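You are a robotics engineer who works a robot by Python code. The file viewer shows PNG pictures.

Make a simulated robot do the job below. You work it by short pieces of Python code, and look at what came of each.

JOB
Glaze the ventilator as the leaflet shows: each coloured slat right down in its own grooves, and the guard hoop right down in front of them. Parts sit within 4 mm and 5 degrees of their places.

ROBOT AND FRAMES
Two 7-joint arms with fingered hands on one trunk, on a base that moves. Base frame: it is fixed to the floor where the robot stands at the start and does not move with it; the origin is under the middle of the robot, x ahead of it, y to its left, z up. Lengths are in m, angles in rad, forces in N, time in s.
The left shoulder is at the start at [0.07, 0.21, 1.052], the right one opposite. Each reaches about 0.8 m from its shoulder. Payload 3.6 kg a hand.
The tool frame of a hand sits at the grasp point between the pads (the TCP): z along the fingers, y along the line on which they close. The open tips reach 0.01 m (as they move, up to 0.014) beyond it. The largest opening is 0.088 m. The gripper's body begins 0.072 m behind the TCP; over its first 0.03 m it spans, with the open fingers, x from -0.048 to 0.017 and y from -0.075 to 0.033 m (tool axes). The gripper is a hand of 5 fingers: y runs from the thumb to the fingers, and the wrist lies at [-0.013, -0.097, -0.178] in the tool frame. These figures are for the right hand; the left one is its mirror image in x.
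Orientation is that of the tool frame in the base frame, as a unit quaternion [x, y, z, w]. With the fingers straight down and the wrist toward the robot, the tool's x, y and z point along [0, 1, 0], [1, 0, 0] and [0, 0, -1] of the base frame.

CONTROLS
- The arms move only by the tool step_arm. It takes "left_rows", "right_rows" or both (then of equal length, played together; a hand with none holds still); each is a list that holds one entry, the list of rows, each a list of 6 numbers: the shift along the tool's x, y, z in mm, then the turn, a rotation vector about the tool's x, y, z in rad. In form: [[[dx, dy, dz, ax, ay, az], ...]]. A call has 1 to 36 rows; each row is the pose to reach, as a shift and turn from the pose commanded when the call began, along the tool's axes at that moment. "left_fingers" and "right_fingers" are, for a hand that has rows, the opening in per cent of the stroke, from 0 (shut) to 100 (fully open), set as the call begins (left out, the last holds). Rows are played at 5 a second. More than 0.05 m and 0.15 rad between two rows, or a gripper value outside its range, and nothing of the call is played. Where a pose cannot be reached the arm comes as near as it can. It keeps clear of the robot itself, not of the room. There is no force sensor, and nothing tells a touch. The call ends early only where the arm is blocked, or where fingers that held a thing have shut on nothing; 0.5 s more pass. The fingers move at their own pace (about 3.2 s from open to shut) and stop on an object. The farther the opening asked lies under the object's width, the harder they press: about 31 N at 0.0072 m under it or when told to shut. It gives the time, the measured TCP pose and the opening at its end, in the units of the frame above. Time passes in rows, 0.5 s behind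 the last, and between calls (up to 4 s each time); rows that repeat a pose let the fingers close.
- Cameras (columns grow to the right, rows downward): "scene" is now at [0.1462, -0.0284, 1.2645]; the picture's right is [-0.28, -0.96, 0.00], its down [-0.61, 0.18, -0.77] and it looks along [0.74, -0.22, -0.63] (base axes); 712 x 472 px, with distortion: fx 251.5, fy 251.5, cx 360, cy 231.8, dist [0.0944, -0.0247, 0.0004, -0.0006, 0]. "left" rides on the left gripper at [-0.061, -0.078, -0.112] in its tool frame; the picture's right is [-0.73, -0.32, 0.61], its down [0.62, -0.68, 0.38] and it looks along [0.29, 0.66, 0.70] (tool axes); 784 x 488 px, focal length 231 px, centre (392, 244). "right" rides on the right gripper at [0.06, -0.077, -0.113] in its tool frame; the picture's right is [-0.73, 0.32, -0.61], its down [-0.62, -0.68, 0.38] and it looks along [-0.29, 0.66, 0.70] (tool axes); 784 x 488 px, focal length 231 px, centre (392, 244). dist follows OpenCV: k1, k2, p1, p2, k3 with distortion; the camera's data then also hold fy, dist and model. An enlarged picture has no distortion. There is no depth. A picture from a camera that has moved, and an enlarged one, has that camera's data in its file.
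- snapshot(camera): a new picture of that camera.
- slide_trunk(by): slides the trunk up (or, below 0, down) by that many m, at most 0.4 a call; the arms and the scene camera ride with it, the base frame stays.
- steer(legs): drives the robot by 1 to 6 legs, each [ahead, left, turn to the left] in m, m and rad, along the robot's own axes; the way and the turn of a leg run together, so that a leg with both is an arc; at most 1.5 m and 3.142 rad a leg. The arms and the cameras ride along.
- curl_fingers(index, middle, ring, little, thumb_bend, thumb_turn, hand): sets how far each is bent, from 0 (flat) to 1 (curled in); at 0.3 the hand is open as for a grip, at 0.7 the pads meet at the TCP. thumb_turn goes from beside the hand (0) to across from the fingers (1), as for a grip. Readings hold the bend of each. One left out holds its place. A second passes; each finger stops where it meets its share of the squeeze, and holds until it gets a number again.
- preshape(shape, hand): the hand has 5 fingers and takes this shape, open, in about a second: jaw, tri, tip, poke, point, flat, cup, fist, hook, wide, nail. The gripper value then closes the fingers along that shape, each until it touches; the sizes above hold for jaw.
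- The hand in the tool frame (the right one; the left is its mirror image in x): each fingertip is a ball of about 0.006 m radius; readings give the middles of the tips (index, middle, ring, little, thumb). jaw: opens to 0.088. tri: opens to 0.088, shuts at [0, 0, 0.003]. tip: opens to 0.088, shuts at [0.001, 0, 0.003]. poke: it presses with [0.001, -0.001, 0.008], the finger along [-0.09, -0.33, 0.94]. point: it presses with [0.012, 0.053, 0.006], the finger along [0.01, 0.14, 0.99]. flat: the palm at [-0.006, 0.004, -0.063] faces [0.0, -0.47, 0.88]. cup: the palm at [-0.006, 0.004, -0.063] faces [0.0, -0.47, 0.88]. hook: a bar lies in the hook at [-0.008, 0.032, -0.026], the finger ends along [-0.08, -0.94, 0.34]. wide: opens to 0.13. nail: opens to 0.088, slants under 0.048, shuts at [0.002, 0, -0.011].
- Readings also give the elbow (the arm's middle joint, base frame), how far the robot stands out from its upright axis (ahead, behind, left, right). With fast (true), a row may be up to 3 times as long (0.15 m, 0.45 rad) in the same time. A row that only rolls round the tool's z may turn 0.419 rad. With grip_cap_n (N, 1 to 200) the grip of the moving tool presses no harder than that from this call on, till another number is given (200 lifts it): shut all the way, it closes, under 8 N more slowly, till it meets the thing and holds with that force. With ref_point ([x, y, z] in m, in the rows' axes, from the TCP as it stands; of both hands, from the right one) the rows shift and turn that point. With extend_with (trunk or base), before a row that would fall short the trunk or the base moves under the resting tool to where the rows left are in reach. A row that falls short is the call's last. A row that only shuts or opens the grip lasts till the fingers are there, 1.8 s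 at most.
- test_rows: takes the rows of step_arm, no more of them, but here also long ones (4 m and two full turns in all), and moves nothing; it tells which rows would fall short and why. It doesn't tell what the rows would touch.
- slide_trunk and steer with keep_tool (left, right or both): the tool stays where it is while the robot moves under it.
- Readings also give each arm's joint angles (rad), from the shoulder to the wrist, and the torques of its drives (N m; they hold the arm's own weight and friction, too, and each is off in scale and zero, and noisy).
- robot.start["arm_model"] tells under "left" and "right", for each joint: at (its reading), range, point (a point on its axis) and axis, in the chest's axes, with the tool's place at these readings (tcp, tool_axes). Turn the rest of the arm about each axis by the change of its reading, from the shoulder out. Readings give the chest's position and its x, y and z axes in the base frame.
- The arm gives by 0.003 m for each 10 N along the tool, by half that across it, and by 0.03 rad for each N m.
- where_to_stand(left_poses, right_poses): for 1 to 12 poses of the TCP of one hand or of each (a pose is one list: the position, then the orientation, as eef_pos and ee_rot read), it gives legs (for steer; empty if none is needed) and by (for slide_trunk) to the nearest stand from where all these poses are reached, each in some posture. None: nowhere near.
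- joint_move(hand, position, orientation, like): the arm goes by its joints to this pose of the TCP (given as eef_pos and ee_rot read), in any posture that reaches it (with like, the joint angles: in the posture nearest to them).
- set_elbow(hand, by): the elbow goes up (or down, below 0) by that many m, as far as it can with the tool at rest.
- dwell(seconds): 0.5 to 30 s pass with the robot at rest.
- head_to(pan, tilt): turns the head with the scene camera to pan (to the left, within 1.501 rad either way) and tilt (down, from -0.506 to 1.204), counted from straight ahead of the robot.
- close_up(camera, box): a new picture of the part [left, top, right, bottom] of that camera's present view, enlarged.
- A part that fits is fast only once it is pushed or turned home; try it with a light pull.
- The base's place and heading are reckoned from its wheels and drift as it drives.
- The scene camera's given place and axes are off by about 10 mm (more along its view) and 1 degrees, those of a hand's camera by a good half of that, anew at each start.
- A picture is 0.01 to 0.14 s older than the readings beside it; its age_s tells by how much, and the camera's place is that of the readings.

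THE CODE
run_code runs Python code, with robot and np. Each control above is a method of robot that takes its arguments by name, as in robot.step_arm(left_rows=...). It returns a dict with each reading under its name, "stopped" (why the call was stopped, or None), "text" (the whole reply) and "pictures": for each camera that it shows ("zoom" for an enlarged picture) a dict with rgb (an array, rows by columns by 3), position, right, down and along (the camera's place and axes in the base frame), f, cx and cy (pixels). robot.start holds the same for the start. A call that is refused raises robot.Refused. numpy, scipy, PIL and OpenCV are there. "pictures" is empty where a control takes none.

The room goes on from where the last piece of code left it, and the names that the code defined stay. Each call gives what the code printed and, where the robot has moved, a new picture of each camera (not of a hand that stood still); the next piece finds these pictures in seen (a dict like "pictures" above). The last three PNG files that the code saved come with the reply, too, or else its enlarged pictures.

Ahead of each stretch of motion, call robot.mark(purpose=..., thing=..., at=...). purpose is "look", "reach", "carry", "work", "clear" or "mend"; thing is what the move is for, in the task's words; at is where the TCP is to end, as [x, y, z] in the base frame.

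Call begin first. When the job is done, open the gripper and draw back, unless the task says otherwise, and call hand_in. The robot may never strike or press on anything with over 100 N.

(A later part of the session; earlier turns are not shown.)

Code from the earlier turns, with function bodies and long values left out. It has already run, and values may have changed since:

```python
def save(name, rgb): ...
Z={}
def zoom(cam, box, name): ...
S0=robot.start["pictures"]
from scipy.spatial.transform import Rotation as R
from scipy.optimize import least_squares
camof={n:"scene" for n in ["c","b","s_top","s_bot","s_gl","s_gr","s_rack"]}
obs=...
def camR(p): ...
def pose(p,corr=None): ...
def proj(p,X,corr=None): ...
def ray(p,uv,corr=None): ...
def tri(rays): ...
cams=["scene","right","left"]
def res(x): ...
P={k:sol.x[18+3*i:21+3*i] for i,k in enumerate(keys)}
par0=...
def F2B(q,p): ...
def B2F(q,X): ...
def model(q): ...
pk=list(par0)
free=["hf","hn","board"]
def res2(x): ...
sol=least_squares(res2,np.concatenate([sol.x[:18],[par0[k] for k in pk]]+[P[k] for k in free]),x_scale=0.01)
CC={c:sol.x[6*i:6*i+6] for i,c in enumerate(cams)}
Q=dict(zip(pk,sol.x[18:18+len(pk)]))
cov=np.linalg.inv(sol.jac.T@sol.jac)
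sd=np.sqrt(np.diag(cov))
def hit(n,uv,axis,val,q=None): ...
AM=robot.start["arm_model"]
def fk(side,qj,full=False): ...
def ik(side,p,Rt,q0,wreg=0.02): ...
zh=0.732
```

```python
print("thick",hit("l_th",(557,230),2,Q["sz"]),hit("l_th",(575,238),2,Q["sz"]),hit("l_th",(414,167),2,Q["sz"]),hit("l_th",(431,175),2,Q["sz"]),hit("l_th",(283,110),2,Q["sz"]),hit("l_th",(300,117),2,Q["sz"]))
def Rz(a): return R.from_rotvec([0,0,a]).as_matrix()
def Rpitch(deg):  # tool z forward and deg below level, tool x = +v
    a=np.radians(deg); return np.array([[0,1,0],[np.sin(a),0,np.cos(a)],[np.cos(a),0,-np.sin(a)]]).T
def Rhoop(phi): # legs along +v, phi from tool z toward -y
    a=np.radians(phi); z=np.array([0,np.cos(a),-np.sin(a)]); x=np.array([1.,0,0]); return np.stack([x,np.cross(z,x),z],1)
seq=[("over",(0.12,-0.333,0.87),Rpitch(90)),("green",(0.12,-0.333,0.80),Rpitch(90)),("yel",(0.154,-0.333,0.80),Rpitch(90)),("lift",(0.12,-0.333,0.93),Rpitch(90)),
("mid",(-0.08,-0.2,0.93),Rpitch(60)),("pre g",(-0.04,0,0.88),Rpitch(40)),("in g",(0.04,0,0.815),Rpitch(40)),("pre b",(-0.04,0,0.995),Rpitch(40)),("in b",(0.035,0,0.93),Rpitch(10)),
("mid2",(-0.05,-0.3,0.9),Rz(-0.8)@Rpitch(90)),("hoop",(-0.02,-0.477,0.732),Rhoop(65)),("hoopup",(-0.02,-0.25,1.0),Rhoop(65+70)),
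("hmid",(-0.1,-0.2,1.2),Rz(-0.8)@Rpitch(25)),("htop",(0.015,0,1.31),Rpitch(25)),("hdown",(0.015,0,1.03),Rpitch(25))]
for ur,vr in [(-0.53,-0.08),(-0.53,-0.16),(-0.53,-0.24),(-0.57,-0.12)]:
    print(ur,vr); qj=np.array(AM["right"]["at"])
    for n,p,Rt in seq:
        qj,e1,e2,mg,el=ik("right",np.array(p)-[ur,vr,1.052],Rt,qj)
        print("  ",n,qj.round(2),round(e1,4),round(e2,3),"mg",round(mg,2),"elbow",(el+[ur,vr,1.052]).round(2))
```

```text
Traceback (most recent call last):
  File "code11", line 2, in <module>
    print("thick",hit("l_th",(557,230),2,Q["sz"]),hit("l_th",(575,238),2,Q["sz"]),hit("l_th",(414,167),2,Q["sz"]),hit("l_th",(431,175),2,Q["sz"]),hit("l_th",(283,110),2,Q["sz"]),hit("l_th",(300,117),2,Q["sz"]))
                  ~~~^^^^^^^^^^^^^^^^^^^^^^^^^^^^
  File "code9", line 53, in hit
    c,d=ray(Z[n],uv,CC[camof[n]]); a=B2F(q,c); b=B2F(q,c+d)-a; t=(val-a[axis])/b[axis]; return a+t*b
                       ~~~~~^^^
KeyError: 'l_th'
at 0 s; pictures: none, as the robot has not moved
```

```python
def zoom(cam, box, name, show=True):
    r=robot.close_up(camera=cam, box=[int(round(b)) for b in box]); p=r["pictures"]["zoom"]; Z[name]=p; camof[name]=cam
    if show: save(name+".png", p["rgb"])
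    return p
camof.update(l_th="left",r_th="right",s_hoop="scene")
print("thick",hit("l_th",(557,230),2,Q["sz"]),hit("l_th",(575,238),2,Q["sz"]),hit("l_th",(414,167),2,Q["sz"]),hit("l_th",(431,175),2,Q["sz"]),hit("l_th",(283,110),2,Q["sz"]),hit("l_th",(300,117),2,Q["sz"]))
def Rz(a): return R.from_rotvec([0,0,a]).as_matrix()
def Rpitch(deg):  # tool z forward and deg below level, tool x = +v
    a=np.radians(deg); return np.array([[0,1,0],[np.sin(a),0,np.cos(a)],[np.cos(a),0,-np.sin(a)]]).T
def Rhoop(phi): # legs along +v, phi from tool z toward -y
    a=np.radians(phi); z=np.array([0,np.cos(a),-np.sin(a)]); x=np.array([1.,0,0]); return np.stack([x,np.cross(z,x),z],1)
seq=[("over",(0.12,-0.333,0.87),Rpitch(90)),("green",(0.12,-0.333,0.80),Rpitch(90)),("yel",(0.154,-0.333,0.80),Rpitch(90)),("lift",(0.12,-0.333,0.93),Rpitch(90)),
("mid",(-0.08,-0.2,0.93),Rpitch(60)),("pre g",(-0.04,0,0.88),Rpitch(40)),("in g",(0.04,0,0.815),Rpitch(40)),("pre b",(-0.04,0,0.995),Rpitch(40)),("in b",(0.035,0,0.93),Rpitch(10)),
("mid2",(-0.05,-0.3,0.9),Rz(-0.8)@Rpitch(90)),("hoop",(-0.02,-0.477,0.732),Rhoop(65)),("hoopup",(-0.02,-0.25,1.0),Rhoop(65+70)),
("hmid",(-0.1,-0.2,1.2),Rz(-0.8)@Rpitch(25)),("htop",(0.015,0,1.31),Rpitch(25)),("hdown",(0.015,0,1.03),Rpitch(25))]
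for ur,vr in [(-0.53,-0.08),(-0.53,-0.16),(-0.49,-0.16),(-0.53,-0.24)]:
    print(ur,vr); qj=np.array(AM["right"]["at"])
    for n,p,Rt in seq:
        qj,e1,e2,mg,el=ik("right",np.array(p)-[ur,vr,1.052],Rt,qj)
        print("  ",n,qj.round(2),round(e1,4),round(e2,3),"mg",round(mg,2),"elbow",(el+[ur,vr,1.052]).round(2))
```

```text
thick [ 0.0883 -0.4608  0.8128] [ 0.0844 -0.4608  0.8128] [ 0.1218 -0.4609  0.8128] [ 0.1175 -0.4608  0.8128] [ 0.1554 -0.4608  0.8128] [ 0.1509 -0.4609  0.8128]
-0.53 -0.08
   over [-1.07  2.51  0.71  1.44  1.56 -0.62  0.86] 0.0001 0.0 mg 0.06 elbow [-0.22 -0.46  1.16]
   green [-1.15  2.57  0.58  1.44  1.4  -0.44  1.08] 0.0056 0.014 mg 0.0 elbow [-0.21 -0.44  1.14]
   yel [-1.15  2.57  0.58  1.39  1.44 -0.39  1.03] 0.0276 0.064 mg 0.0 elbow [-0.21 -0.44  1.14]
   lift [-1.    2.48  0.81  1.42  1.64 -0.76  0.75] 0.0 0.0 mg 0.09 elbow [-0.24 -0.46  1.17]
   mid [-0.89  2.54  0.83  2.51  0.53 -1.41  2.16] 0.0127 0.036 mg 0.0 elbow [-0.24 -0.45  1.2 ]
   pre g [-1.15  2.57  0.96  2.36  0.08 -1.2   2.13] 0.1056 0.443 mg 0.0 elbow [-0.21 -0.44  1.15]
   in g [-1.15  2.57  0.83  2.17 -0.02 -0.96  2.23] 0.1427 0.48 mg 0.0 elbow [-0.21 -0.44  1.14]
   pre b [-1.15  2.57  1.24  2.36  0.26 -1.32  1.93] 0.077 0.353 mg 0.0 elbow [-0.21 -0.43  1.16]
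   in b [-1.15  2.57  0.88  2.21 -0.39 -1.25  2.15] 0.1192 0.516 mg 0.0 elbow [-0.21 -0.44  1.15]
   mid2 [-0.78  2.52  0.71  2.13  1.37 -1.31  2.16] 0.0 0.0 mg 0.05 elbow [-0.26 -0.45  1.22]
   hoop [-1.11  2.37  0.33  1.49  1.88 -0.85  2.02] 0.0001 0.0 mg 0.05 elbow [-0.25 -0.5   1.13]
   hoopup [-0.55  2.57  0.65  2.11  1.4  -1.41  2.45] 0.0802 0.849 mg 0.0 elbow [-0.3  -0.44  1.27]
   hmid [-0.    2.57  0.82  2.41  1.07 -1.41  1.92] 0.0549 0.502 mg 0.0 elbow [-0.44 -0.44  1.32]
   htop [-0.89  2.57  1.57  1.97  0.44 -1.1   1.55] 0.0779 0.324 mg 0.0 elbow [-0.25 -0.43  1.22]
   hdown [-1.15  2.57  1.18  2.24 -0.02 -1.27  1.94] 0.0812 0.361 mg 0.0 elbow [-0.21 -0.43  1.15]
-0.53 -0.16
   over [-1.15  2.57  0.9   1.51  1.36 -0.75  1.1 ] 0.0082 0.029 mg 0.0 elbow [-0.21 -0.52  1.15]
   green [-1.15  2.57  0.7   1.59  1.14 -0.54  1.36] 0.032 0.082 mg 0.0 elbow [-0.21 -0.52  1.14]
   yel [-1.15  2.57  0.7   1.53  1.18 -0.48  1.31] 0.0522 0.123 mg 0.0 elbow [-0.21 -0.52  1.14]
   lift [-1.13  2.57  1.05  1.43  1.46 -0.92  0.94] 0.0001 0.0 mg 0.0 elbow [-0.21 -0.52  1.15]
   mid [-1.07  2.57  1.08  2.46  0.56 -1.41  2.05] 0.016 0.134 mg 0.0 elbow [-0.22 -0.52  1.17]
   pre g [-1.15  2.57  1.03  2.32  0.11 -1.04  2.1 ] 0.1559 0.575 mg 0.0 elbow [-0.21 -0.52  1.15]
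   in g [-1.15  2.57  0.91  2.16  0.02 -0.86  2.19] 0.1954 0.583 mg 0.0 elbow [-0.21 -0.52  1.15]
   pre b [-1.15  2.57  1.28  2.31  0.26 -1.13  1.92] 0.1263 0.513 mg 0.0 elbow [-0.21 -0.51  1.16]
   in b [-1.15  2.57  0.97  2.2  -0.35 -1.08  2.11] 0.1669 0.642 mg 0.0 elbow [-0.21 -0.52  1.15]
   mid2 [-0.96  2.57  0.97  2.1   1.37 -1.41  2.23] 0.0099 0.089 mg 0.0 elbow [-0.23 -0.52  1.19]
   hoop [-1.15  2.45  0.47  1.61  1.76 -0.92  2.28] 0.0001 0.0 mg 0.01 elbow [-0.23 -0.56  1.13]
   hoopup [-0.64  2.57  0.82  2.11  1.45 -1.41  2.5 ] 0.1007 0.993 mg 0.0 elbow [-0.29 -0.52  1.26]
   hmid [-0.16  2.57  1.03  2.36  1.06 -1.41  1.88] 0.0785 0.653 mg 0.0 elbow [-0.41 -0.52  1.32]
   htop [-0.92  2.57  1.57  1.98  0.38 -0.95  1.6 ] 0.1305 0.48 mg 0.0 elbow [-0.25 -0.51  1.22]
   hdown [-1.15  2.57  1.23  2.21 -0.   -1.09  1.93] 0.1315 0.516 mg 0.0 elbow [-0.21 -0.51  1.16]
-0.49 -0.16
   over [-1.07  2.55  0.82  1.66  1.31 -0.77  1.24] 0.0001 0.0 mg 0.01 elbow [-0.18 -0.52  1.16]
   green [-1.15  2.57  0.72  1.68  1.08 -0.63  1.45] 0.0111 0.031 mg 0.0 elbow [-0.17 -0.52  1.14]
   yel [-1.15  2.57  0.71  1.61  1.14 -0.55  1.38] 0.0287 0.074 mg 0.0 elbow [-0.17 -0.52  1.14]
   lift [-1.    2.52  0.92  1.65  1.43 -0.89  1.09] 0.0 0.0 mg 0.05 elbow [-0.19 -0.53  1.18]
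   mid [-1.03  2.57  1.1   2.51  0.67 -1.41  2.07] 0.0257 0.178 mg 0.0 elbow [-0.18 -0.51  1.18]
   pre g [-1.15  2.57  1.05  2.41  0.13 -1.1   2.1 ] 0.1529 0.596 mg 0.0 elbow [-0.17 -0.52  1.15]
   in g [-1.15  2.57  0.91  2.24  0.03 -0.92  2.18] 0.1866 0.6 mg 0.0 elbow [-0.17 -0.52  1.15]
   pre b [-1.15  2.57  1.31  2.4   0.29 -1.2   1.93] 0.1244 0.531 mg 0.0 elbow [-0.17 -0.51  1.16]
   in b [-1.15  2.57  0.97  2.28 -0.35 -1.15  2.08] 0.1602 0.652 mg 0.0 elbow [-0.17 -0.52  1.15]
   mid2 [-0.88  2.57  0.93  2.24  1.41 -1.41  2.34] 0.0093 0.085 mg 0.0 elbow [-0.2  -0.52  1.21]
   hoop [-1.06  2.38  0.41  1.8   1.65 -0.9   2.4 ] 0.0 0.0 mg 0.09 elbow [-0.21 -0.57  1.14]
   hoopup [-0.55  2.57  0.8   2.22  1.55 -1.41  2.56] 0.0989 0.986 mg 0.0 elbow [-0.27 -0.52  1.27]
   hmid [-0.    2.57  1.04  2.44  1.21 -1.41  1.9 ] 0.0804 0.646 mg 0.0 elbow [-0.41 -0.52  1.32]
   htop [-0.85  2.57  1.57  2.05  0.46 -1.02  1.62] 0.1234 0.48 mg 0.0 elbow [-0.22 -0.51  1.23]
   hdown [-1.15  2.57  1.25  2.3   0.02 -1.17  1.91] 0.1264 0.527 mg 0.0 elbow [-0.17 -0.51  1.16]
-0.53 -0.24
   over [-1.15  2.57  0.96  1.65  1.2  -0.74  1.31] 0.0423 0.142 mg 0.0 elbow [-0.21 -0.6   1.15]
   green [-1.15  2.57  0.79  1.71  1.02 -0.58  1.52] 0.0677 0.173 mg 0.0 elbow [-0.21 -0.6   1.14]
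   yel [-1.15  2.57  0.78  1.65  1.04 -0.52  1.48] 0.0863 0.204 mg 0.0 elbow [-0.21 -0.6   1.14]
   lift [-1.15  2.57  1.12  1.59  1.3  -0.9   1.16] 0.0304 0.121 mg 0.0 elbow [-0.21 -0.59  1.15]
   mid [-1.15  2.57  1.21  2.42  0.57 -1.34  1.98] 0.0573 0.265 mg 0.0 elbow [-0.21 -0.59  1.15]
   pre g [-1.15  2.57  1.09  2.29  0.13 -0.9   2.08] 0.2135 0.687 mg 0.0 elbow [-0.21 -0.6   1.15]
   in g [-1.15  2.57  0.97  2.16  0.04 -0.78  2.16] 0.2536 0.671 mg 0.0 elbow [-0.21 -0.6   1.15]
   pre b [-1.15  2.57  1.3   2.27  0.25 -0.96  1.93] 0.1836 0.647 mg 0.0 elbow [-0.21 -0.59  1.16]
   in b [-1.15  2.57  1.04  2.18 -0.33 -0.95  2.08] 0.2223 0.749 mg 0.0 elbow [-0.21 -0.6   1.15]
   mid2 [-1.11  2.57  1.17  2.09  1.32 -1.41  2.26] 0.0328 0.257 mg 0.0 elbow [-0.21 -0.59  1.16]
   hoop [-1.15  2.57  0.54  1.71  1.74 -0.91  2.49] 0.0077 0.028 mg 0.0 elbow [-0.21 -0.6   1.14]
   hoopup [-0.75  2.57  1.    2.1   1.46 -1.41  2.54] 0.1271 1.133 mg 0.0 elbow [-0.27 -0.6   1.24]
   hmid [-0.34  2.57  1.22  2.32  0.98 -1.41  1.83] 0.1082 0.804 mg 0.0 elbow [-0.36 -0.59  1.31]
   htop [-0.95  2.57  1.57  1.99  0.33 -0.83  1.65] 0.19 0.609 mg 0.0 elbow [-0.24 -0.59  1.21]
   hdown [-1.15  2.57  1.27  2.18 -0.   -0.94  1.93] 0.1895 0.645 mg 0.0 elbow [-0.21 -0.59  1.16]
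at 0 s; pictures: none, as the robot has not moved
```

```python
for ur,vr,zc in [(-0.53,-0.06,1.052),(-0.53,-0.12,1.052),(-0.53,-0.06,1.15),(-0.53,0.0,1.15),(-0.57,-0.06,1.15)]:
    print(ur,vr,zc); qj=np.array([1.2,0.6,-1.4,1.4,1.5,-0.8,0.8])
    for n,p,Rt in seq:
        if n=="hoopup": continue
        qj,e1,e2,mg,el=ik("right",np.array(p)-[ur,vr,zc],Rt,qj)
        print("  ",n,qj.round(2),round(e1,4),round(e2,3),"mg",round(mg,2),"elbow",(el+[ur,vr,zc]).round(2))
```

```text
-0.53 -0.06 1.052
   over [ 1.5   0.84 -1.48  1.42  1.14 -1.07  0.67] 0.0 0.0 mg 0.34 elbow [-0.24 -0.48  1.04]
   green [ 1.38  0.83 -1.52  1.39  1.05 -0.94  0.72] 0.0 0.0 mg 0.48 elbow [-0.24 -0.48  1.01]
   yel [ 1.39  0.71 -1.5   1.17  1.12 -0.91  0.6 ] 0.0 0.0 mg 0.51 elbow [-0.21 -0.45  1.01]
   lift [ 1.69  0.84 -1.59  1.4   1.27 -1.12  0.64] 0.0 0.0 mg 0.29 elbow [-0.24 -0.48  1.08]
   mid [ 2.28  0.69 -2.35  2.51  0.51 -1.35  2.1 ] 0.0175 0.05 mg 0.0 elbow [-0.26 -0.45  1.2 ]
   pre g [ 2.3  -0.4  -2.48  2.06  0.71 -1.41  2.82] 0.0114 0.119 mg 0.0 elbow [-0.24 -0.13  1.22]
   in g [ 1.9  -0.3  -2.57  1.68  0.47 -1.41  2.63] 0.0083 0.089 mg 0.0 elbow [-0.18 -0.17  1.12]
   pre b [ 2.61 -0.33 -2.34  2.13  0.86 -1.37  2.72] 0.0 0.001 mg 0.04 elbow [-0.3  -0.15  1.29]
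   in b [ 2.3  -0.4  -2.57  1.82  0.59 -1.41  2.72] 0.0334 0.385 mg 0.0 elbow [-0.24 -0.14  1.22]
   mid2 [ 2.37  0.69 -2.45  2.14  1.33 -1.32  2.12] 0.0 0.0 mg 0.1 elbow [-0.27 -0.45  1.22]
   hoop [ 1.78  1.03 -2.28  1.45  1.55 -1.14  2.  ] 0.0 0.0 mg 0.27 elbow [-0.29 -0.52  1.07]
   hmid [ 2.97 -0.19 -2.57  2.    1.42 -1.41  2.23] 0.0824 0.14 mg 0.0 elbow [-0.39 -0.2   1.34]
   htop [ 2.73  0.08 -2.08  1.65  0.85 -1.17  1.89] 0.0 0.0 mg 0.23 elbow [-0.33 -0.27  1.33]
   hdown [ 2.57 -0.4  -2.5   1.98  0.71 -1.41  2.79] 0.0037 0.039 mg 0.0 elbow [-0.29 -0.13  1.27]
-0.53 -0.12 1.052
   over [ 1.53  0.74 -1.52  1.45  1.08 -1.11  0.82] 0.0 0.0 mg 0.3 elbow [-0.22 -0.51  1.04]
   green [ 1.41  0.72 -1.56  1.42  0.99 -0.99  0.87] 0.0 0.0 mg 0.42 elbow [-0.22 -0.51  1.01]
   yel [ 1.41  0.62 -1.55  1.21  1.05 -0.95  0.75] 0.0 0.0 mg 0.46 elbow [-0.2  -0.48  1.01]
   lift [ 1.75  0.73 -1.68  1.43  1.26 -1.12  0.8 ] 0.0 0.0 mg 0.29 elbow [-0.22 -0.51  1.09]
   mid [ 2.45  0.24 -2.45  2.51  0.61 -1.33  2.53] 0.0001 0.001 mg 0.0 elbow [-0.25 -0.39  1.27]
   pre g [ 2.21 -0.4  -2.36  1.89  0.72 -1.41  2.63] 0.0145 0.151 mg 0.0 elbow [-0.23 -0.19  1.2 ]
   in g [ 1.82 -0.4  -2.52  1.5   0.5  -1.41  2.54] 0.0065 0.064 mg 0.0 elbow [-0.19 -0.19  1.1 ]
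   pre b [ 2.52 -0.4  -2.23  1.93  0.93 -1.41  2.56] 0.0002 0.002 mg 0.0 elbow [-0.29 -0.19  1.26]
   in b [ 2.15 -0.4  -2.56  1.65  0.41 -1.41  2.64] 0.0353 0.355 mg 0.0 elbow [-0.22 -0.19  1.18]
   mid2 [ 2.37  0.46 -2.43  2.1   1.46 -1.26  2.24] 0.0 0.0 mg 0.14 elbow [-0.25 -0.45  1.24]
   hoop [ 1.79  0.95 -2.29  1.56  1.53 -1.15  2.19] 0.0 0.0 mg 0.26 elbow [-0.27 -0.57  1.08]
   hmid [ 2.97 -0.38 -2.54  1.83  1.57 -1.41  2.18] 0.084 0.102 mg 0.0 elbow [-0.39 -0.2   1.32]
   htop [ 2.72 -0.12 -2.07  1.45  0.94 -1.16  1.87] 0.0 0.0 mg 0.25 elbow [-0.33 -0.27  1.32]
   hdown [ 2.47 -0.4  -2.38  1.81  0.73 -1.41  2.59] 0.007 0.074 mg 0.0 elbow [-0.28 -0.19  1.26]
-0.53 -0.06 1.15
   over [ 1.33  0.81 -1.53  1.36  1.02 -0.89  0.73] 0.0 0.0 mg 0.53 elbow [-0.24 -0.47  1.1 ]
   green [ 1.22  0.75 -1.56  1.24  0.95 -0.75  0.76] 0.0 0.0 mg 0.67 elbow [-0.23 -0.46  1.07]
   yel [ 1.23  0.62 -1.53  1.    1.07 -0.71  0.6 ] 0.0 0.0 mg 0.7 elbow [-0.21 -0.43  1.06]
   lift [ 1.43  0.84 -1.49  1.41  1.09 -1.01  0.69] 0.0 0.0 mg 0.41 elbow [-0.24 -0.48  1.12]
   mid [-0.13 -0.1  -0.21  2.49 -0.25 -1.21  0.05] 0.0001 0.0 mg 0.02 elbow [-0.47 -0.23  0.84]
   pre g [ 0.02 -0.1  -0.81  1.83 -1.25 -0.88  1.06] 0.0 0.0 mg 0.3 elbow [-0.44 -0.22  0.85]
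   in g [ 0.25 -0.1  -0.78  1.4  -1.32 -0.8   1.41] 0.0 0.0 mg 0.3 elbow [-0.37 -0.22  0.86]
   pre b [ 0.21 -0.15 -0.87  2.05 -0.99 -1.15  0.71] 0.0 0.0 mg 0.25 elbow [-0.38 -0.2   0.86]
   in b [ 0.48  0.06 -1.11  1.43 -1.63 -1.12  1.79] 0.0 0.0 mg 0.3 elbow [-0.31 -0.26  0.88]
   mid2 [ 0.17 -0.4   0.11  2.17 -0.77 -1.41  0.33] 0.0223 0.209 mg 0.0 elbow [-0.39 -0.15  0.88]
   hoop [ 1.1  -0.22  1.57  1.25 -1.27 -1.16  0.53] 0.0 0.0 mg 0.18 elbow [-0.19 -0.23  1.01]
   hmid [ 0.45 -0.4  -0.68  2.3  -1.62 -1.37  0.26] 0.0 0.0 mg 0.0 elbow [-0.32 -0.13  0.91]
   htop [ 1.08 -0.35 -0.61  1.86 -0.63 -1.41  0.44] 0.0001 0.001 mg 0.0 elbow [-0.2  -0.15  1.04]
   hdown [ 0.49  0.01 -0.96  1.88 -1.07 -1.12  1.06] 0.0 0.0 mg 0.3 elbow [-0.3  -0.25  0.89]
-0.53 0.0 1.15
   over [ 1.33  0.89 -1.51  1.28  1.14 -0.82  0.55] 0.0 0.0 mg 0.59 elbow [-0.25 -0.43  1.1 ]
   green [ 1.21  0.82 -1.54  1.15  1.1  -0.67  0.56] 0.0 0.0 mg 0.74 elbow [-0.25 -0.41  1.07]
   yel [ 1.22  0.68 -1.5   0.9   1.23 -0.66  0.36] 0.0 0.0 mg 0.75 elbow [-0.22 -0.38  1.06]
   lift [ 1.41  0.92 -1.46  1.33  1.18 -0.95  0.51] 0.0 0.0 mg 0.46 elbow [-0.25 -0.44  1.12]
   mid [ 0.58  1.16 -1.04  2.51 -0.1  -1.29  1.39] 0.0015 0.001 mg 0.0 elbow [-0.37 -0.48  1.04]
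   pre g [ 0.22  0.25 -1.    1.98 -1.02 -1.13  1.2 ] 0.0 0.0 mg 0.28 elbow [-0.38 -0.26  0.86]
   in g [ 0.35  0.18 -0.97  1.55 -1.08 -0.94  1.48] 0.0 0.0 mg 0.47 elbow [-0.34 -0.24  0.87]
   pre b [ 0.16 -0.02 -0.76  2.21 -0.85 -1.12  0.64] 0.0 0.0 mg 0.29 elbow [-0.39 -0.18  0.85]
   in b [ 0.45  0.24 -1.08  1.58 -1.58 -1.09  1.8 ] 0.0 0.0 mg 0.33 elbow [-0.32 -0.26  0.88]
   mid2 [ 0.3  -0.4   0.33  2.14 -0.7  -1.41  0.14] 0.0196 0.169 mg 0.0 elbow [-0.35 -0.1   0.88]
   hoop [ 1.1  -0.03  1.57  1.07 -1.27 -1.15  0.52] 0.0 0.0 mg 0.26 elbow [-0.19 -0.23  1.01]
   hmid [ 0.45 -0.33 -0.52  2.44 -1.44 -1.3   0.15] 0.0 0.0 mg 0.07 elbow [-0.32 -0.1   0.9 ]
   htop [ 1.02 -0.29 -0.49  2.01 -0.54 -1.41  0.29] 0.0 0.0 mg 0.01 elbow [-0.2  -0.11  1.02]
   hdown [ 0.36  0.09 -0.8   2.04 -1.   -0.98  0.96] 0.0 0.0 mg 0.43 elbow [-0.33 -0.22  0.87]
-0.57 -0.06 1.15
   over [ 1.37  0.67 -1.56  1.1   1.14 -0.83  0.59] 0.0 0.0 mg 0.58 elbow [-0.25 -0.44  1.1 ]
   green [ 1.25  0.6  -1.58  0.95  1.11 -0.69  0.57] 0.0 0.0 mg 0.73 elbow [-0.25 -0.42  1.07]
   yel [ 1.25  0.4  -1.48  0.57  1.28 -0.67  0.26] 0.0 0.0 mg 0.53 elbow [-0.22 -0.36  1.06]
   lift [ 1.44  0.7  -1.49  1.16  1.16 -0.96  0.56] 0.0 0.0 mg 0.45 elbow [-0.25 -0.45  1.12]
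   mid [-0.   -0.1  -0.18  2.36 -0.22 -1.21  0.06] 0.0 0.0 mg 0.15 elbow [-0.47 -0.23  0.85]
   pre g [ 0.15 -0.11 -0.79  1.72 -1.17 -0.88  1.09] 0.0 0.0 mg 0.3 elbow [-0.44 -0.22  0.85]
   in g [ 0.39 -0.1  -0.81  1.24 -1.27 -0.8   1.5 ] 0.0 0.0 mg 0.3 elbow [-0.37 -0.22  0.88]
   pre b [ 0.33 -0.13 -0.82  1.94 -0.9  -1.14  0.77] 0.0 0.0 mg 0.27 elbow [-0.38 -0.21  0.87]
   in b [ 0.59  0.03 -1.14  1.27 -1.58 -1.12  1.88] 0.0 0.0 mg 0.3 elbow [-0.32 -0.25  0.9 ]
   mid2 [ 0.32 -0.4   0.18  1.99 -0.78 -1.41  0.33] 0.0208 0.178 mg 0.0 elbow [-0.38 -0.15  0.89]
   hoop [ 1.11 -0.13  1.52  1.   -1.33 -1.16  0.7 ] 0.0 0.0 mg 0.25 elbow [-0.23 -0.26  1.02]
   hmid [ 0.51 -0.39 -0.58  2.18 -1.56 -1.34  0.33] 0.0 0.0 mg 0.01 elbow [-0.34 -0.14  0.92]
   htop [ 1.15 -0.27 -0.62  1.73 -0.56 -1.34  0.55] 0.0 0.0 mg 0.07 elbow [-0.23 -0.17  1.05]
   hdown [ 0.62  0.03 -0.98  1.75 -1.   -1.11  1.16] 0.0 0.0 mg 0.3 elbow [-0.31 -0.25  0.91]
at 0 s; pictures: none, as the robot has not moved
```

```python
from scipy.spatial.transform import Slerp
def rod(a,t):
    K=np.array([[0,-a[2],a[1]],[a[2],0,-a[0]],[-a[1],a[0],0]]); return np.eye(3)+np.sin(t)*K+(1-np.cos(t))*K@K
AX={s:np.array(AM[s]["axis"])/np.linalg.norm(AM[s]["axis"],axis=1)[:,None] for s in AM}; PT={s:np.array(AM[s]["point"]) for s in AM}
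T0={s:R.from_matrix(np.array(AM[s]["tool_axes"]).T).as_matrix() for s in AM}; RG=np.array(AM["right"]["range"])
def fkj(s,qj):
    Rm=np.eye(3);t=np.zeros(3);ps=[];as_=[]
    for i in range(7):
        ps.append(Rm@PT[s][i]+t); as_.append(Rm@AX[s][i]); Ri=rod(AX[s][i],qj[i]-AM[s]["at"][i]); t=Rm@(PT[s][i]-Ri@PT[s][i])+t; Rm=Rm@Ri
    p=Rm@np.array(AM[s]["tcp"])+t; ps=np.array(ps); as_=np.array(as_)
    return p,Rm@T0[s],np.vstack([np.cross(as_,p-ps).T,as_.T]),ps
def ik2(s,p,Rt,qj,n=8,ns=0.02):
    qj=np.array(qj,float)
    for k in range(n):
        a,b,J,ps=fkj(s,qj); e=np.concatenate([p-a,R.from_matrix(Rt@b.T).as_rotvec()])
        Ji=J.T@np.linalg.inv(J@J.T+1e-4*np.eye(6)); g=np.exp(-(qj-RG[:,0])/0.2)-np.exp(-(RG[:,1]-qj)/0.2)
        nv=np.linalg.svd(J)[2][-1]; d=Ji@e+(nv*np.clip(nv@g*1.0,-ns,ns) if k<n-2 else 0)
        qj=np.clip(qj+np.clip(d,-.3,.3),RG[:,0],RG[:,1])
    a,b,J,ps=fkj(s,qj)
    return qj,np.linalg.norm(p-a)+0.2*np.linalg.norm(R.from_matrix(Rt@b.T).as_rotvec()),np.minimum(qj-RG[:,0],RG[:,1]-qj).min(),ps[3]
def interp(A,B,dl=0.035,da=0.12):
    (p0,R0),(p1,R1)=A,B; p0=np.array(p0,float);p1=np.array(p1,float); rv=R.from_matrix(R1@R0.T).as_rotvec()
    n=max(1,int(np.ceil(max(np.linalg.norm(p1-p0)/dl,np.linalg.norm(rv)/da))))
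    return [(p0+(p1-p0)*k/n,R.from_rotvec(rv*k/n).as_matrix()@R0) for k in range(1,n+1)]
seq=[("over",(0.12,-0.333,0.87),Rpitch(90)),("yel",(0.154,-0.333,0.80),Rpitch(90)),("lift",(0.15,-0.333,0.92),Rpitch(90)),
("mid",(-0.04,-0.29,0.92),Rpitch(45)),("pre g",(-0.04,0,0.88),Rpitch(40)),("in g",(0.04,0,0.815),Rpitch(40)),("pre b",(-0.04,0,0.995),Rpitch(40)),("in b",(0.035,0,0.93),Rpitch(15)),
("back",(-0.04,0,0.93),Rpitch(30)),("mid",(-0.04,-0.29,0.92),Rpitch(50)),("over",(0.12,-0.333,0.87),Rpitch(90)),
("hoop",(-0.02,-0.477,0.732),Rhoop(65)),("hoopup",(-0.02,-0.45,0.9),Rhoop(65)),
("htop",(0.015,0,1.31),Rpitch(25)),("hdown",(0.015,0,1.03),Rpitch(25))]
def runseq(seq,ur,vr,zc,yaw=0,side="right",q0=[1.2,0.6,-1.4,1.4,1.2,-0.8,0.8],verbose=False):
    Y=Rz(-yaw); o=np.array([ur,vr,zc]); qj,_,_,_=ik2(side,Y@(np.array(seq[0][1])-o),Y@seq[0][2],q0,40); out=[]
    for a,b in zip(seq[:-1],seq[1:]):
        m=9;E=0
        for p,Rt in interp(a[1:],b[1:]):
            qj,e,mg,el=ik2(side,Y@(p-o),Y@Rt,qj); m=min(m,mg);E=max(E,e)
        out.append(round(m if E<0.003 else -E,2))
        if verbose: print(b[0],qj.round(2),out[-1],(Y.T@el+o).round(2))
    return out
print([s[0] for s in seq[1:]])
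for ur in (-0.52,-0.56):
  for vr in (-0.1,-0.03,0.04):
    for zc in (1.052,1.12,1.19):
        print(ur,vr,zc,[float(x) for x in runseq(seq,ur,vr,zc)])
```

```text
['yel', 'lift', 'mid', 'pre g', 'in g', 'pre b', 'in b', 'back', 'mid', 'over', 'hoop', 'hoopup', 'htop', 'hdown']
-0.52 -0.1 1.052 [0.53, 0.45, -0.02, -0.08, 0.21, 0.0, 0.11, 0.19, -0.02, -0.04, 0.01, 0.0, 0.01, -0.03]
-0.52 -0.1 1.12 [0.59, 0.5, 0.06, -0.02, 0.29, 0.11, 0.2, 0.26, 0.06, 0.05, 0.01, -0.01, 0.01, -0.08]
-0.52 -0.1 1.19 [0.67, 0.56, 0.15, 0.06, 0.27, 0.21, 0.26, 0.3, 0.21, 0.27, 0.21, 0.15, 0.06, -0.12]
-0.52 -0.03 1.052 [0.56, 0.46, -0.0, -0.04, 0.24, 0.09, 0.22, 0.33, -0.02, 0.06, 0.06, -0.02, -0.02, -0.02]
-0.52 -0.03 1.12 [0.64, 0.53, 0.1, 0.0, 0.25, 0.22, 0.32, 0.41, 0.07, 0.19, 0.23, 0.05, 0.03, -0.07]
-0.52 -0.03 1.19 [0.73, 0.61, 0.27, 0.21, 0.43, 0.34, 0.4, 0.45, 0.23, 0.32, 0.41, 0.16, 0.05, -0.13]
-0.52 0.04 1.052 [0.59, 0.47, 0.09, -0.03, 0.15, 0.09, 0.16, 0.17, -0.02, 0.21, 0.23, -0.02, -0.02, -0.1]
-0.52 0.04 1.12 [0.68, 0.55, 0.2, 0.06, 0.22, 0.14, 0.24, 0.3, 0.08, 0.29, 0.37, 0.05, 0.0, -0.19]
-0.52 0.04 1.19 [0.69, 0.65, 0.35, 0.3, 0.53, 0.25, 0.37, 0.49, 0.25, 0.41, 0.46, 0.18, 0.0, -0.26]
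-0.56 -0.1 1.052 [0.56, 0.46, 0.1, -0.06, 0.24, 0.05, 0.15, 0.21, 0.11, -0.01, 0.0, 0.0, 0.03, -0.02]
-0.56 -0.1 1.12 [0.63, 0.52, 0.15, -0.01, 0.29, 0.14, 0.22, 0.27, 0.19, 0.14, 0.1, 0.03, 0.06, -0.05]
-0.56 -0.1 1.19 [0.53, 0.6, 0.23, 0.15, 0.24, 0.22, 0.26, 0.29, 0.34, 0.35, 0.3, 0.19, 0.08, -0.08]
-0.56 -0.03 1.052 [0.58, 0.47, 0.13, -0.02, 0.2, 0.12, 0.25, 0.35, 0.1, 0.14, 0.13, 0.0, 0.01, -0.04]
-0.56 -0.03 1.12 [0.66, 0.55, 0.23, 0.08, 0.3, 0.25, 0.34, 0.42, 0.2, 0.3, 0.29, 0.09, 0.08, -0.09]
-0.56 -0.03 1.19 [0.33, 0.58, 0.38, 0.29, 0.41, 0.35, 0.41, 0.44, 0.35, 0.46, 0.43, 0.19, 0.07, -0.15]
-0.56 0.04 1.052 [0.59, 0.46, 0.22, -0.01, 0.13, 0.09, 0.29, 0.29, 0.1, 0.27, 0.25, -0.0, 0.0, -0.09]
-0.56 0.04 1.12 [0.45, 0.55, 0.31, 0.16, 0.32, 0.26, 0.36, 0.41, 0.21, 0.41, 0.35, 0.09, 0.06, -0.15]
-0.56 0.04 1.19 [-0.05, -1.61, -0.43, -0.38, -0.36, -0.35, -0.43, -0.45, -0.4, -0.02, -0.22, -0.21, -0.44, -0.4]
at 0 s; pictures: none, as the robot has not moved
```

```python
def tool_of(rd,s): return np.array(rd[s+"_eef_pos"],float),R.from_quat(rd[s+"_ee_rot"]).as_matrix()
HC={}
for s in ("left","right"):
    p,Rt=tool_of(robot.start,s); c,Rm=pose(S0[s]); HC[s]=(Rt.T@(c-p),Rt.T@Rm); print(s,HC[s])
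ST=np.array([-0.54,-0.02,1.19])
def camview(s,p,Rt,X):
    c=p+Rt@HC[s][0]; v=(np.asarray(X)-c)@(Rt@HC[s][1]); return np.stack([231.1*v[...,0]/v[...,2]+392,231.1*v[...,1]/v[...,2]+244],-1),c
tg=np.array([(0.049,0.122,0.8),(0.049,-0.122,0.8),(0.049,0.122,0.92),(0.049,-0.122,0.92),(0.015,0.058,1.0),(0.015,-0.058,1.0),(0.015,0.058,0.743),(0.015,-0.058,0.743),(-0.06,0,0.9),(-0.06,0,1.0),(0.015,0,1.1)])
def fl(qj):
    p,Rt,J,ps=fkj("left",qj); p=p+ST; uv,c=camview("left",p,Rt,tg); mg=np.minimum(qj-RG[:,0],RG[:,1]-qj)
    return np.concatenate([(c-[-0.17,0.33,1.10])*20,np.maximum(0,460-uv[:,0])/40,np.maximum(0,uv[:,0]-750)/40,np.maximum(0,30-uv[:,1])/40,np.maximum(0,uv[:,1]-450)/40,3*np.maximum(0,0.3-mg),0.15*(qj-ql0),[20*max(0,0.27-p[1])]])
for ql0 in (np.array(AM["left"]["at"]),np.array([0.3,0.5,-0.5,2.0,0,-0.5,0.5]),np.array([1.0,0.9,-1.0,2.0,1.2,-0.7,0.8])):
    s=least_squares(fl,np.clip(ql0,RG[:,0]+.01,RG[:,1]-.01),bounds=(RG[:,0],RG[:,1])); p,Rt,J,ps=fkj("left",s.x); uv,c=camview("left",p+ST,Rt,tg)
    print(s.cost,s.x.round(2),"tcp",p+ST,"cam",c,"elbow",ps[3]+ST);print(Rt.T.round(2));print(uv.round(0).tolist())
    print("path",[ (fkj("left",np.array(AM["left"]["at"])*(1-t)+s.x*t)[0]+ST).round(2).tolist() for t in np.linspace(0,1,6)])
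qR,e,mg,el=ik2("right",np.array([0.09,-0.333,0.92])-ST,Rpitch(90),[1.2,0.6,-1.4,1.4,1.2,-0.8,0.8],40); print(qR,e,mg)
for t in np.linspace(0,1,8):
    p,Rt,_,ps=fkj("right",np.array(AM["right"]["at"])*(1-t)+qR*t); print((p+ST).round(3),Rt[:,2].round(2),(ps[3]+ST).round(2))
```

```text
left (array([-0.0601, -0.0785, -0.1116]), array([[-0.726 ,  0.6231,  0.291 ],
       [-0.3208, -0.6811,  0.6582],
       [ 0.6083,  0.3845,  0.6944]]))
right (array([ 0.0608, -0.0778, -0.1127]), array([[-0.7254, -0.6253, -0.2878],
       [ 0.3246, -0.6794,  0.658 ],
       [-0.607 ,  0.3839,  0.6958]]))
0.034314295022761135 [ 1.99  1.68 -2.27  2.01  1.94 -0.56  0.46] tcp [-0.1043  0.3002  0.9702] cam [-0.17    0.3299  1.1006] elbow [-0.4744  0.4984  1.1686]
[[-0.17  0.69 -0.7 ]
 [ 0.98  0.11 -0.13]
 [-0.01 -0.72 -0.7 ]]
[[460.0, 243.0], [570.0, 234.0], [491.0, 189.0], [625.0, 185.0], [592.0, 147.0], [668.0, 149.0], [486.0, 273.0], [536.0, 267.0], [606.0, 254.0], [697.0, 191.0], [750.0, 30.0]]
path [[-0.02, 0.06, 1.28], [-0.01, 0.13, 1.22], [-0.01, 0.19, 1.16], [-0.03, 0.24, 1.09], [-0.06, 0.27, 1.02], [-0.1, 0.3, 0.97]]
0.024412007130878297 [ 0.2   1.73 -0.38  2.06  0.15  0.16  0.92] tcp [-0.0253  0.2962  1.0977] cam [-0.1704  0.33    1.0996] elbow [-0.4535  0.4957  1.2319]
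[[ 0.57  0.66  0.49]
 [ 0.38 -0.74  0.56]
 [ 0.73 -0.13 -0.67]]
[[673.0, 247.0], [649.0, 113.0], [573.0, 214.0], [575.0, 90.0], [531.0, 133.0], [538.0, 76.0], [750.0, 204.0], [725.0, 134.0], [687.0, 60.0], [585.0, 30.0], [460.0, 79.0]]
path [[-0.02, 0.06, 1.28], [0.04, 0.08, 1.22], [0.09, 0.16, 1.18], [0.08, 0.26, 1.14], [0.03, 0.32, 1.12], [-0.03, 0.3, 1.1]]
0.036247934659900484 [ 0.84  1.52 -0.95  1.91  2.1  -0.59 -0.59] tcp [-0.0504  0.2966  1.0178] cam [-0.1699  0.3291  1.1008] elbow [-0.4312  0.496   1.1759]
[[ 0.63  0.77 -0.11]
 [ 0.75 -0.56  0.35]
 [ 0.2  -0.31 -0.93]]
[[493.0, 267.0], [541.0, 175.0], [460.0, 216.0], [521.0, 122.0], [476.0, 133.0], [510.0, 88.0], [538.0, 261.0], [558.0, 216.0], [579.0, 155.0], [558.0, 79.0], [460.0, 30.0]]
path [[-0.02, 0.06, 1.28], [-0.02, 0.07, 1.21], [-0.02, 0.11, 1.15], [-0.02, 0.16, 1.1], [-0.03, 0.23, 1.05], [-0.05, 0.3, 1.02]]
[ 1.4641  0.933  -1.7106  1.4367  1.1177 -0.8051  0.7226] 1.8528934365805715e-12 0.6085888572703626
[-0.081 -0.287  1.2  ] [ 0.  0. -1.] [-0.42 -0.46  1.38]
[-0.069 -0.39   1.194] [ 0.1   0.11 -0.99] [-0.46 -0.5   1.34]
[-0.063 -0.461  1.149] [ 0.15  0.22 -0.96] [-0.47 -0.53  1.28]
[-0.048 -0.487  1.081] [ 0.16  0.31 -0.94] [-0.46 -0.54  1.22]
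[-0.02  -0.469  1.011] [ 0.11  0.36 -0.93] [-0.43 -0.53  1.17]
[ 0.015 -0.423  0.956] [ 0.04  0.34 -0.94] [-0.38 -0.52  1.15]
[ 0.052 -0.37   0.925] [-0.01  0.22 -0.98] [-0.32 -0.49  1.14]
[ 0.09  -0.333  0.92 ] [ 0. -0. -1.] [-0.27 -0.46  1.17]
at 0 s; pictures: none, as the robot has not moved
```

```python
pL=np.array([-0.09,0.30,1.04]); RL=Rz(np.radians(-28))@Rpitch(72)
uv,c=camview("left",pL,RL,tg); print(c,uv.round(0).tolist())
qL,e,mg,el=ik2("left",pL-ST,RL,[0.84,1.3,-0.95,1.91,2.0,-0.59,-0.59],12); print(qL,e,mg,el+ST)
print([ (fkj("left",np.array(AM["left"]["at"])*(1-t)+qL*t)[0]+ST).round(2).tolist() for t in np.linspace(0,1,6)])
th=Q["yaw"]; d=F2B(Q,ST)[:2]; V=np.array([[np.sin(th)/th,-(1-np.cos(th))/th],[(1-np.cos(th))/th,np.sin(th)/th]]); leg=np.linalg.solve(V,d); print(d,leg)
assert e<0.002 and mg>0.15 and uv[:8,0].min()>440
dz=0.138
robot.mark(purpose="reach",thing="green slat (take the stand at the ventilator)",at=F2B(Q,[0.12,-0.333,0.80]).tolist())
rd=robot.slide_trunk(by=dz); print(rd["stopped"],rd["chest position"])
ch=np.array(rd["chest position"])
robot.mark(purpose="clear",thing="left hand out of the way of the ventilator",at=(ch+pL-ST).tolist())
rd=robot.joint_move(hand="left",position=(ch+pL-ST).tolist(),orientation=R.from_matrix(RL).as_quat().tolist(),like=qL.tolist()); print(rd["stopped"])
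robot.mark(purpose="reach",thing="green slat (take the stand at the ventilator)",at=F2B(Q,[0.12,-0.333,0.80]).tolist())
rd=robot.steer(legs=[[float(leg[0]),float(leg[1]),float(th)]]); print(rd["text"])
```

```text
[-0.2146  0.2982  1.1219] [[509.0, 243.0], [576.0, 140.0], [474.0, 197.0], [553.0, 83.0], [489.0, 115.0], [535.0, 52.0], [559.0, 236.0], [590.0, 186.0], [605.0, 130.0], [579.0, 50.0], [472.0, 1.0]]
[ 0.8927  1.7208 -0.9915  2.212   1.5389 -0.4831  0.0632] 1.3422431341986329e-13 0.3013199467641492 [-0.4793  0.498   1.2159]
[[-0.02, 0.06, 1.28], [-0.01, 0.09, 1.21], [-0.01, 0.13, 1.15], [-0.02, 0.19, 1.1], [-0.05, 0.25, 1.06], [-0.09, 0.3, 1.04]]
[0.1837 0.1937] [0.1686 0.2074]
None [0.0028, -0.0013, 1.1905]
None
time: 8.2
left_eef_pos: [0.6721, 0.4394, 1.0414]
left_ee_rot: [0.881, 0.446, 0.07, 0.14]
left_gripper_width: 0.0878
left_shape: jaw
left_bend: [0.3, 0.3, 0.3, 0.3, 0.3, 0.97]
left_fingertips: [[-0.005, 0.0495, 0.002], [0.0086, 0.0499, 0.0031], [0.023, 0.0503, -0.0002], [0.036, 0.0484, -0.016], [0.0002, -0.0498, 0.0008]]
left_joint angles: [0.84, 1.731, -0.934, 2.218, 1.546, -0.476, 0.073]
left_joint torques: [4.7, 6.84, 6.08, -0.39, -0.06, 0.56, 0.04]
left_elbow: [0.316, 0.6948, 1.2188]
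right_eef_pos: [0.5985, -0.141, 1.1973]
right_ee_rot: [0.757, 0.654, 0.0, -0.002]
right_gripper_width: 0.0878
right_shape: jaw
right_bend: [0.3, 0.3, 0.3, 0.3, 0.3, 0.97]
right_fingertips: [[0.0048, 0.0487, 0.0026], [-0.0088, 0.0499, 0.0026], [-0.0236, 0.0499, -0.0006], [-0.0357, 0.047, -0.0162], [0.0003, -0.05, 0.0012]]
right_joint angles: [-0.136, 2.232, 0.469, 2.066, 1.819, -1.004, 0.824]
right_joint torques: [6.45, 6.0, 5.11, -3.63, -0.3, 0.45, -0.11]
right_elbow: [0.2369, -0.2689, 1.3813]
trunk travel left (down, up): [-0.724, 0.216]
robot x, y, heading: [0.1758, 0.1898, -0.147]
stands out: [0.527, 0.267, 0.584, 0.523]
chest position: [0.1794, 0.1914, 1.1876]
chest axes: [[0.9893, -0.1461, -0.0011], [0.1461, 0.9893, 0.0], [0.001, -0.0002, 1.0]]
head pan, tilt: [-0.288, 0.682]
at 8 s; pictures: scene, right, left
```

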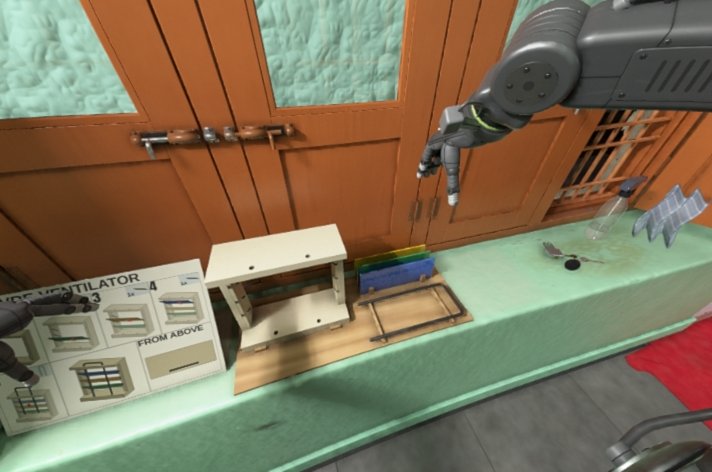

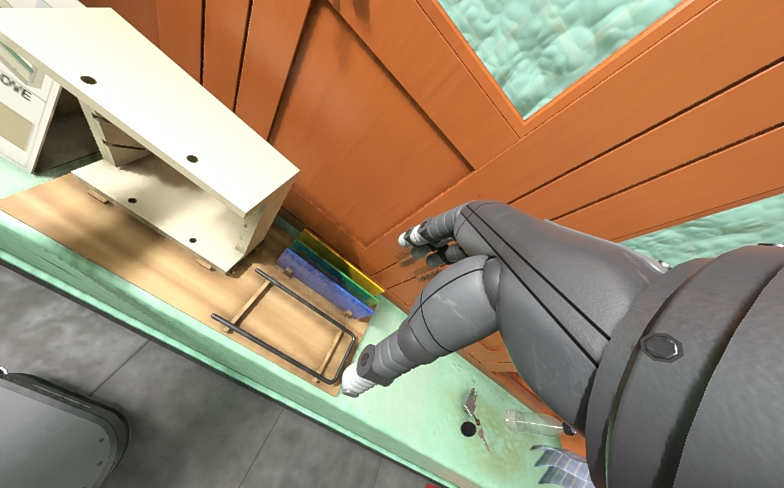

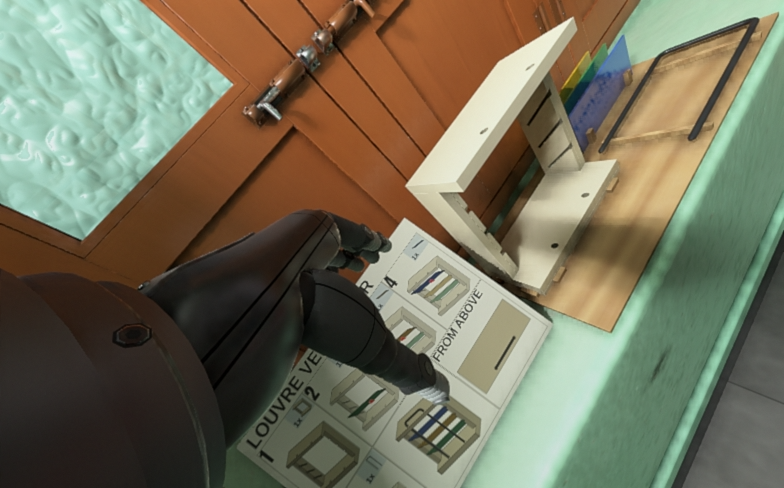

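```python
RD1=rd
zoom("scene",[195,215,365,355],"s1"); zoom("right",[0,0,310,280],"rr1"); zoom("left",[400,10,640,305],"ll1")
M=model(Q)
for n in ["s1","rr1","ll1"]:
    print(n,{k:proj(Z[n],F2B(Q,v),CC[camof[n]]).round(0).tolist() for k,v in M.items()})
```

```text
s1 {'TFR': [577.0, 134.0], 'TBR': [539.0, 33.0], 'TFRb': [577.0, 152.0], 'THR': [445.0, 145.0], 'THL': [259.0, 182.0], 'TFL': [107.0, 229.0], 'TBL': [133.0, 104.0], 'TFLb': [117.0, 248.0], 'BHR': [484.0, 362.0], 'BHL': [340.0, 399.0], 'BFR': [586.0, 352.0], 'BFL': [228.0, 445.0], 'LPi': [260.0, 382.0], 'LPg': [249.0, 385.0], 'LPo': [231.0, 389.0], 'LPb': [262.0, 315.0], 'RPi': [548.0, 311.0], 'RPg': [558.0, 309.0], 'RPo': [572.0, 305.0], 'bL': [625.0, 207.0], 'bR': [881.0, 150.0], 'gL': [614.0, 181.0], 'gR': [864.0, 127.0], 'yL': [605.0, 156.0], 'yR': [848.0, 105.0], 'bLb': [625.0, 277.0], 'bRb': [865.0, 218.0]}
rr1 {'TFR': [428.0, 374.0], 'TBR': [522.0, 300.0], 'TFRb': [425.0, 384.0], 'THR': [336.0, 282.0], 'THL': [158.0, 147.0], 'TFL': [-43.0, 25.0], 'TBL': [197.0, 21.0], 'TFLb': [-23.0, 57.0], 'BHR': [337.0, 421.0], 'BHL': [232.0, 352.0], 'BFR': [394.0, 475.0], 'BFL': [127.0, 302.0], 'LPi': [205.0, 295.0], 'LPg': [197.0, 289.0], 'LPo': [184.0, 280.0], 'LPb': [269.0, 269.0], 'RPi': [410.0, 435.0], 'RPg': [416.0, 439.0], 'RPo': [425.0, 446.0], 'bL': [500.0, 435.0], 'bR': [652.0, 546.0], 'gL': [516.0, 417.0], 'gR': [661.0, 527.0], 'yL': [531.0, 401.0], 'yR': [669.0, 509.0], 'bLb': [480.0, 460.0], 'bRb': [618.0, 558.0]}
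ll1 {'TFR': [480.0, 1.0], 'TBR': [357.0, 78.0], 'TFRb': [487.0, 23.0], 'THR': [409.0, 84.0], 'THL': [332.0, 190.0], 'TFL': [285.0, 272.0], 'TBL': [203.0, 282.0], 'TFLb': [298.0, 289.0], 'BHR': [500.0, 298.0], 'BHL': [449.0, 381.0], 'BFR': [552.0, 239.0], 'BFL': [423.0, 451.0], 'LPi': [390.0, 421.0], 'LPg': [386.0, 427.0], 'LPo': [380.0, 437.0], 'LPb': [341.0, 407.0], 'RPi': [492.0, 259.0], 'RPg': [496.0, 254.0], 'RPo': [501.0, 245.0], 'bL': [472.0, 172.0], 'bR': [564.0, 34.0], 'gL': [444.0, 180.0], 'gR': [533.0, 48.0], 'yL': [419.0, 187.0], 'yR': [505.0, 62.0], 'bLb': [497.0, 230.0], 'bRb': [581.0, 99.0]}
at 8 s; pictures: s1.png, rr1.png, ll1.png
```

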